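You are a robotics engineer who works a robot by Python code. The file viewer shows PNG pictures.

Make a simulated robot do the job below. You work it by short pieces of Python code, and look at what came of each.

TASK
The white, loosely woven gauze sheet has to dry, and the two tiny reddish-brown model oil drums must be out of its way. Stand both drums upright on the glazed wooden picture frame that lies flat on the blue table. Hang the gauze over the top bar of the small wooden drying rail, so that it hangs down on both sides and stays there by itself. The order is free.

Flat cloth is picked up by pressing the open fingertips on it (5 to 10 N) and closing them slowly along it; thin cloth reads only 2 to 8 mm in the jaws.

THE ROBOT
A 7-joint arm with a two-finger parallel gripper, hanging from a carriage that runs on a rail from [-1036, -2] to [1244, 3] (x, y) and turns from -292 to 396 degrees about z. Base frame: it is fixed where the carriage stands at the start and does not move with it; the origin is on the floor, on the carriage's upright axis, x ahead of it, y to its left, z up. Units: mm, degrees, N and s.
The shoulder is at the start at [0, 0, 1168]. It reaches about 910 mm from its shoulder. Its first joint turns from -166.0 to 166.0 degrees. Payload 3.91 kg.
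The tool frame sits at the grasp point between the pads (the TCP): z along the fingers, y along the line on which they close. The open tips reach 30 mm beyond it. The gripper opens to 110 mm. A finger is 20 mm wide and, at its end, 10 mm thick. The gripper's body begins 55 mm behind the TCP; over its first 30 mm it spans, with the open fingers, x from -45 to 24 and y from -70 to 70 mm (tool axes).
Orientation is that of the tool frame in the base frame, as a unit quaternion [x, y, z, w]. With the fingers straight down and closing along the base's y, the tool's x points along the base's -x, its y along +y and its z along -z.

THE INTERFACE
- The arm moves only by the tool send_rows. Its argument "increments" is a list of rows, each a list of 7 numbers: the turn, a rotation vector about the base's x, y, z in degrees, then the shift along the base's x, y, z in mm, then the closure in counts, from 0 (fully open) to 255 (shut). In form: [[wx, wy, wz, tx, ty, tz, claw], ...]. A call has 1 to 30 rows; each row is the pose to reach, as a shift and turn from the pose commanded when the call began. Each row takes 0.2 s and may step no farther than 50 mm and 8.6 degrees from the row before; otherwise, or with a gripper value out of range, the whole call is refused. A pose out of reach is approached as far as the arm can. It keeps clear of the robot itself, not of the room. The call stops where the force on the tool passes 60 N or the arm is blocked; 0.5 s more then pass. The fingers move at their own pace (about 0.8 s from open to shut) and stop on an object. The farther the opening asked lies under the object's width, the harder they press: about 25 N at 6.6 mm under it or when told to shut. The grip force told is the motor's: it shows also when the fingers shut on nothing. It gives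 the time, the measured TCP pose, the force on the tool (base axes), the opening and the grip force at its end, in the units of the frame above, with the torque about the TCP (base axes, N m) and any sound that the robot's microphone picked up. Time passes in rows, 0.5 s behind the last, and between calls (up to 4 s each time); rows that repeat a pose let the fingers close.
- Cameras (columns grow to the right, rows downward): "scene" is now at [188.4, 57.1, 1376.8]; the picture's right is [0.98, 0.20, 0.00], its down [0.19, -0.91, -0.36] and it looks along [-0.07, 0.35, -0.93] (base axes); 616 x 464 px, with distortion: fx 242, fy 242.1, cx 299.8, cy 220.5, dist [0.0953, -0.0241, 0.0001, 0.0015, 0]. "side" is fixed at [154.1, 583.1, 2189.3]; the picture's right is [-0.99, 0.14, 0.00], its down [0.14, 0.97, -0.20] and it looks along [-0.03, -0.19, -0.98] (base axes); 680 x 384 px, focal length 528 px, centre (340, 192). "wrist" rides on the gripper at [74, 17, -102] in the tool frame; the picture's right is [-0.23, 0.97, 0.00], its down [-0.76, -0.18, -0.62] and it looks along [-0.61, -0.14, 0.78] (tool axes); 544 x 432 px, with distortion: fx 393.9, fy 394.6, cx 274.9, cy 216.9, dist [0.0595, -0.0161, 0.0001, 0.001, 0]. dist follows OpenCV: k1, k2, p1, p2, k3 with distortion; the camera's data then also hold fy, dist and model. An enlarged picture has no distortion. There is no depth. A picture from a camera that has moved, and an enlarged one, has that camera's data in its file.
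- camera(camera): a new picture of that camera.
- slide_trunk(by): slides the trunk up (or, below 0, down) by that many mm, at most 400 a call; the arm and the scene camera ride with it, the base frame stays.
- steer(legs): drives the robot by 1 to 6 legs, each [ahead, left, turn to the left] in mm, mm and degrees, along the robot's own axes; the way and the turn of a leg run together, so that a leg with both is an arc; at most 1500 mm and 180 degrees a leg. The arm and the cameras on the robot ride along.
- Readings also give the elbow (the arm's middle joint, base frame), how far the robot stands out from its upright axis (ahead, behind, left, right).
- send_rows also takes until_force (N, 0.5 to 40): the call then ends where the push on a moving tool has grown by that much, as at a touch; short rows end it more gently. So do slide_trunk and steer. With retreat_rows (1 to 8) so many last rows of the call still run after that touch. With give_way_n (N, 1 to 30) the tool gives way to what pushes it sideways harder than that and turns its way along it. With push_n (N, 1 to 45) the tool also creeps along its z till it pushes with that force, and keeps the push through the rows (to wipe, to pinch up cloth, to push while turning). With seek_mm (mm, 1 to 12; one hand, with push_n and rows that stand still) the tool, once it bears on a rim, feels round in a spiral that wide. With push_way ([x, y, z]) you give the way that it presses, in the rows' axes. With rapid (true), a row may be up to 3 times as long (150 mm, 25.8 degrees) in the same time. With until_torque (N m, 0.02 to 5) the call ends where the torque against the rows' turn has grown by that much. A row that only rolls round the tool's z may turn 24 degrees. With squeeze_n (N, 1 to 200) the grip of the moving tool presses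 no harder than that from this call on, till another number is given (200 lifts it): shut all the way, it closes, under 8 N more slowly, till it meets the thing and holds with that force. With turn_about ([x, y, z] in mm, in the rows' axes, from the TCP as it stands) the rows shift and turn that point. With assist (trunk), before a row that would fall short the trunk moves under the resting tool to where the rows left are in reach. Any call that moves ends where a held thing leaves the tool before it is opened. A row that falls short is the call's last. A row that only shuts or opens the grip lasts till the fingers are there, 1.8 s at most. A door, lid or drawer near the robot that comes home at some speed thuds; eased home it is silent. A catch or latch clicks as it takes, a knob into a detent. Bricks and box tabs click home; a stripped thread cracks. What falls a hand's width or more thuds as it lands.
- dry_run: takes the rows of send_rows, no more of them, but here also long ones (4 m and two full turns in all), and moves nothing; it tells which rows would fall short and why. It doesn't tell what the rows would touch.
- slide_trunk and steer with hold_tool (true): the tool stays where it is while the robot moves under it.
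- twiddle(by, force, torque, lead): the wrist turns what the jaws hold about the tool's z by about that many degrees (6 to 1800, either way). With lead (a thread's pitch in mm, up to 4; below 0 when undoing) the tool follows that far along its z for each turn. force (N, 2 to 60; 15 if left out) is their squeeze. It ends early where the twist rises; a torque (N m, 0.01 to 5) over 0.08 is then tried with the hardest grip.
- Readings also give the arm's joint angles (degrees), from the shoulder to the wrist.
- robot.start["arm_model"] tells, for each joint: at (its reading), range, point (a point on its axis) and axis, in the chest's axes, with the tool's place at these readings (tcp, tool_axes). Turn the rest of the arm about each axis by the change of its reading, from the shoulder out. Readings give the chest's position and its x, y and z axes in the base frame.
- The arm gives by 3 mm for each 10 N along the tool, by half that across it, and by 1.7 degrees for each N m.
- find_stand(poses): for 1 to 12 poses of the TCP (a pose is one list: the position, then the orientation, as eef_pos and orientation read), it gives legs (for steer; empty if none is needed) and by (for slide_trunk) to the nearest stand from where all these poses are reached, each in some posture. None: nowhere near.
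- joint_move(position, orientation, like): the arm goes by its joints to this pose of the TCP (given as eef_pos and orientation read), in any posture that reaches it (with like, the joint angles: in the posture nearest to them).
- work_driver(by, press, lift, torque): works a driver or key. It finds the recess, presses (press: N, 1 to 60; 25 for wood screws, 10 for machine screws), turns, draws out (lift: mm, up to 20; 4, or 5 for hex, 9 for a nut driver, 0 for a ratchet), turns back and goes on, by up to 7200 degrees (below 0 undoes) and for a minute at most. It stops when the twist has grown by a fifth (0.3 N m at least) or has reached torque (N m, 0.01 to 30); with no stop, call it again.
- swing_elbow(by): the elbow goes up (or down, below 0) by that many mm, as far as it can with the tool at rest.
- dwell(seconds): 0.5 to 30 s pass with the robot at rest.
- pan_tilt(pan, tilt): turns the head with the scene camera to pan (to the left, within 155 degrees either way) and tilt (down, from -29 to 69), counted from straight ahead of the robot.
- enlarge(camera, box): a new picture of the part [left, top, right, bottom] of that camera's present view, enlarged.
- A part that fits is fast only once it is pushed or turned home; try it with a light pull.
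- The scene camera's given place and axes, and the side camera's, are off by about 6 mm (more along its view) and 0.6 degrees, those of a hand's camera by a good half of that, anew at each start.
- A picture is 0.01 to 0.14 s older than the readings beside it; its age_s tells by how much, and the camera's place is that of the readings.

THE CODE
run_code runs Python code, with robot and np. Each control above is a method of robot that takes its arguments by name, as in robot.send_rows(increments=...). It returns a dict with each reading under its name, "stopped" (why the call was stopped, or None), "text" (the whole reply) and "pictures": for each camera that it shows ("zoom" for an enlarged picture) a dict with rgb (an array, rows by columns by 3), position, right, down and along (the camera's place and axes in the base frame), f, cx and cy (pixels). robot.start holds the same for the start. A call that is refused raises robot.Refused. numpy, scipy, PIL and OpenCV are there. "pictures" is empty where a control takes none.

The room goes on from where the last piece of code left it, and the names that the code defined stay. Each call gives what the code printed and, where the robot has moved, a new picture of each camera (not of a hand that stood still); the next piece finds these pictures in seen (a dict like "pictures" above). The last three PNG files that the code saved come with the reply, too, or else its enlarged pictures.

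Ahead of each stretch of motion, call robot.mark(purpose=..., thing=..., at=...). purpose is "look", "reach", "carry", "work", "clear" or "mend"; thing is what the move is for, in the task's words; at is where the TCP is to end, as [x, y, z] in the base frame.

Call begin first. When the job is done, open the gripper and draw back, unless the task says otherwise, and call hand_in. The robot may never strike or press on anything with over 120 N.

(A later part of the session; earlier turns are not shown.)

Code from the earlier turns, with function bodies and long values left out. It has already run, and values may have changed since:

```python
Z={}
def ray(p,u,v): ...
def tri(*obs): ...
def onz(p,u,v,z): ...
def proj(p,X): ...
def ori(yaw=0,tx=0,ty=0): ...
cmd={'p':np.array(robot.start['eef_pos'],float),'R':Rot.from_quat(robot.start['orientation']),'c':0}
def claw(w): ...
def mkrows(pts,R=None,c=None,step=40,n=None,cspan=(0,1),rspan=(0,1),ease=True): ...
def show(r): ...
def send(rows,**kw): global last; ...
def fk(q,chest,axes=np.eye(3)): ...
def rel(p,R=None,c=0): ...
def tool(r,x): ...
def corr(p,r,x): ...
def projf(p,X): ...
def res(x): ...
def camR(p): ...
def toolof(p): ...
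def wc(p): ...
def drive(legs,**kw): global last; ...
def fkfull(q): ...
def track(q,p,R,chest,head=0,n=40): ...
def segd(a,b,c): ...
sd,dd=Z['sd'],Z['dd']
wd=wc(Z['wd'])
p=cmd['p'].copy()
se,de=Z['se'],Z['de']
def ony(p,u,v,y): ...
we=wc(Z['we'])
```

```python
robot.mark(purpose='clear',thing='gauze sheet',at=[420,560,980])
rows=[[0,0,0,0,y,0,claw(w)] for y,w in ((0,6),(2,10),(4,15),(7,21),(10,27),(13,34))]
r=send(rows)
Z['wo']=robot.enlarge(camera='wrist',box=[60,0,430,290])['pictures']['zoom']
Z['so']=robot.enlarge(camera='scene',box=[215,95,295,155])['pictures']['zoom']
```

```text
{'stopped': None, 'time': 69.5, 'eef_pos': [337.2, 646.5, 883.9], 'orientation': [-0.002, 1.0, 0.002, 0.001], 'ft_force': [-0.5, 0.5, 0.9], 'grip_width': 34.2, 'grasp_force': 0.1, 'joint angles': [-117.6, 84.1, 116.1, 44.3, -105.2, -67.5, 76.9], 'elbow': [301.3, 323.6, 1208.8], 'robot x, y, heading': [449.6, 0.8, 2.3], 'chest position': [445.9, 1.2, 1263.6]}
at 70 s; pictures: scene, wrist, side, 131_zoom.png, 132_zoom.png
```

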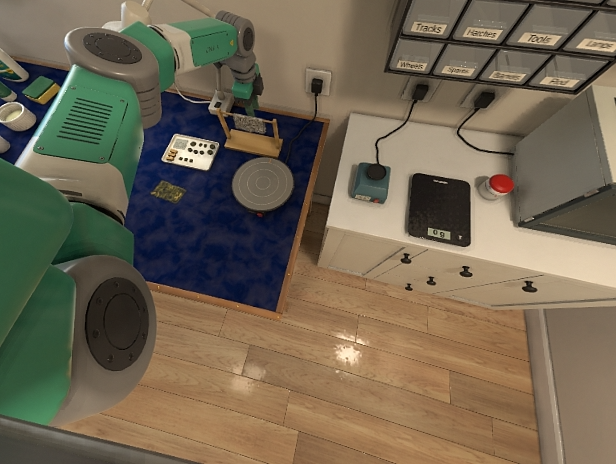

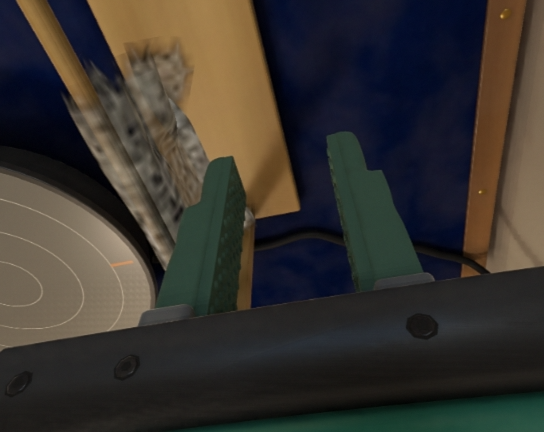

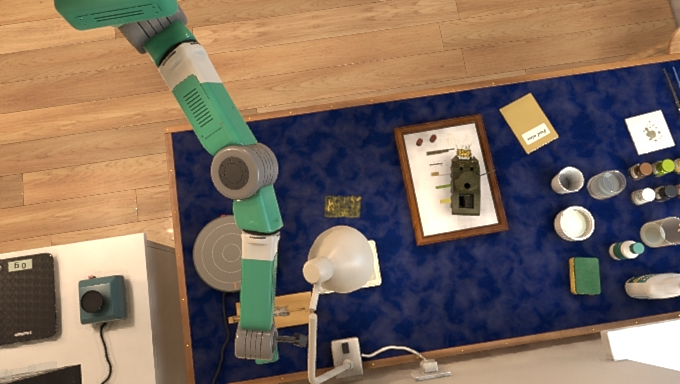

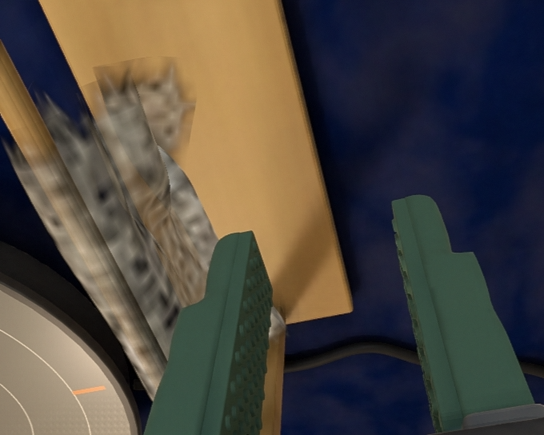

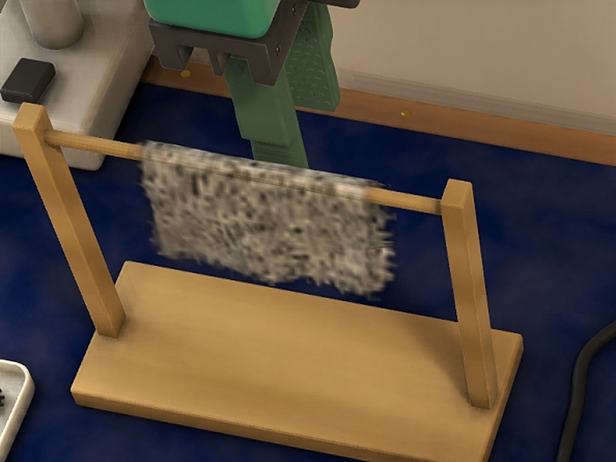

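```python
Z['wo2']=robot.enlarge(camera='wrist',box=[30,0,300,215])['pictures']['zoom']
Z['so2']=robot.enlarge(camera='scene',box=[215,95,295,155])['pictures']['zoom']
Z['do2']=robot.enlarge(camera='side',box=[230,290,320,345])['pictures']['zoom']
so=Z['so2']
for y in (586,592,598,606): print(y,ony(so,157,255,y),ony(so,275,283,y),ony(so,375,297,y))
```

```text
586 [282.4 586.  812.8] [335.9 586.  809.9] [382.  586.  813.8]
592 [278.4 592.  805.2] [332.5 592.  802.2] [379.1 592.  806.2]
598 [274.3 598.  797.6] [329.1 598.  794.6] [376.2 598.  798.6]
606 [268.9 606.  787.5] [324.5 606.  784.4] [372.4 606.  788.5]
at 70 s; pictures: 134_zoom.png, 135_zoom.png, 136_zoom.png
```

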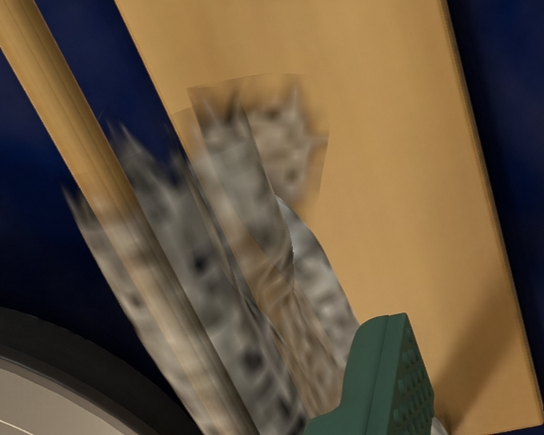

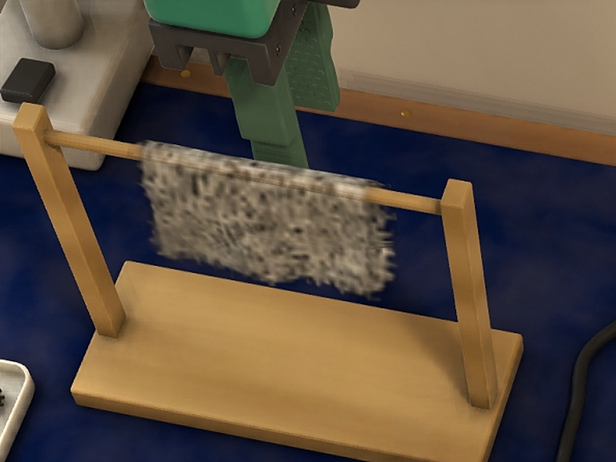

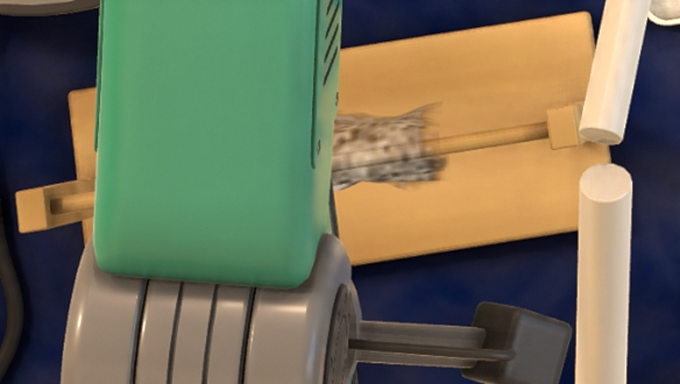

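```python
robot.mark(purpose='clear',thing='gauze sheet',at=[450,450,990])
p=cmd['p'].copy()
rows=mkrows([p+[3,0,45],[375,620,970],[420,530,988],[450,450,990]],c=0,step=32,cspan=(.3,.9))
print(robot.dry_run(increments=rows)['text'])
r=send(rows)
Z['sfin']=robot.enlarge(camera='scene',box=[205,90,305,165])['pictures']['zoom']
Z['dfin']=robot.enlarge(camera='side',box=[215,280,335,345])['pictures']['zoom']
Z['ffin']=robot.enlarge(camera='side',box=[390,110,515,180])['pictures']['zoom']
```

```text
every row is in reach
{'stopped': None, 'time': 72.5, 'eef_pos': [451.2, 449.3, 989.2], 'orientation': [-0.001, 1.0, 0.0, -0.003], 'ft_force': [-0.7, 0.1, 0.6], 'grip_width': 109.8, 'grasp_force': 0.0, 'joint angles': [-135.6, 108.3, 115.3, 112.2, -98.9, -60.6, 31.9], 'elbow': [217.6, 258.1, 1358.7], 'robot x, y, heading': [449.6, 0.8, 2.3], 'chest position': [447.1, 0.7, 1262.4]}
at 72 s; pictures: scene, wrist, side, 139_zoom.png, 140_zoom.png, 141_zoom.png
```

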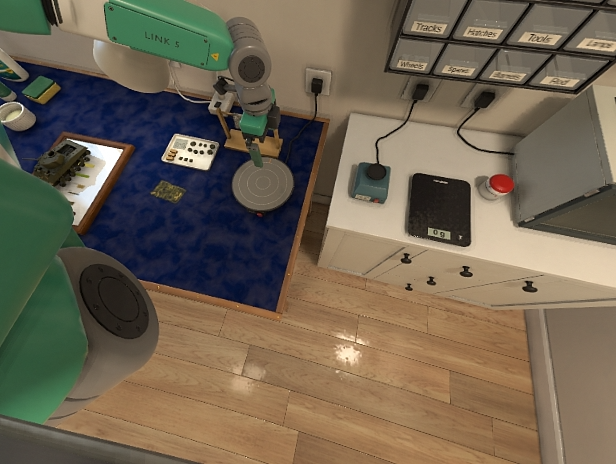

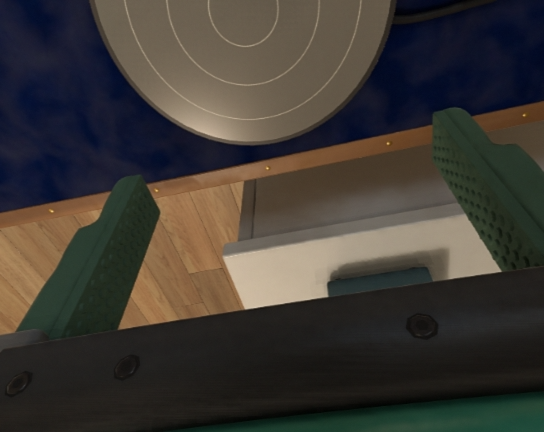

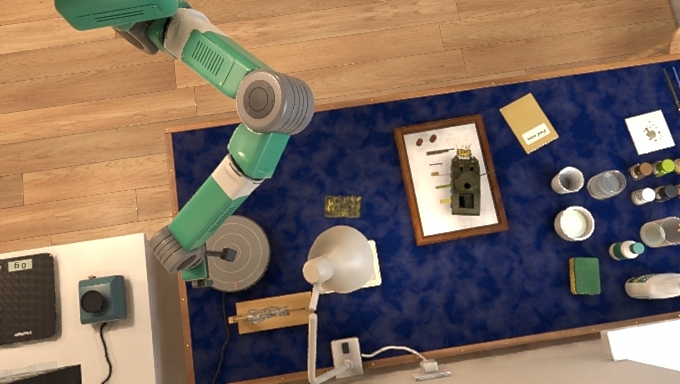

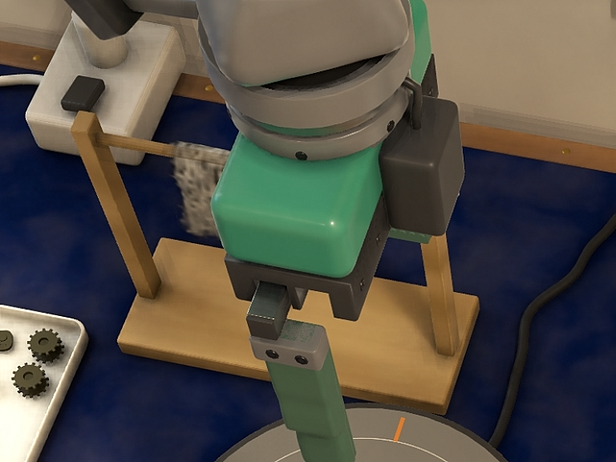

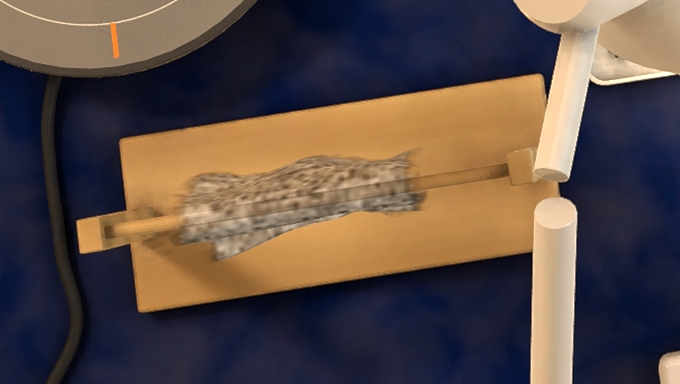

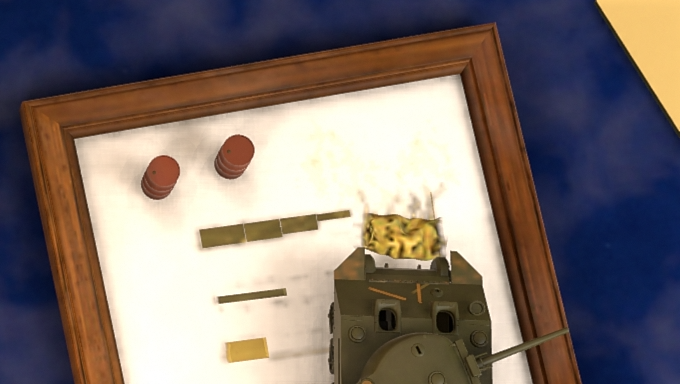

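Request:
hand_in()

```text
Handed in.
```

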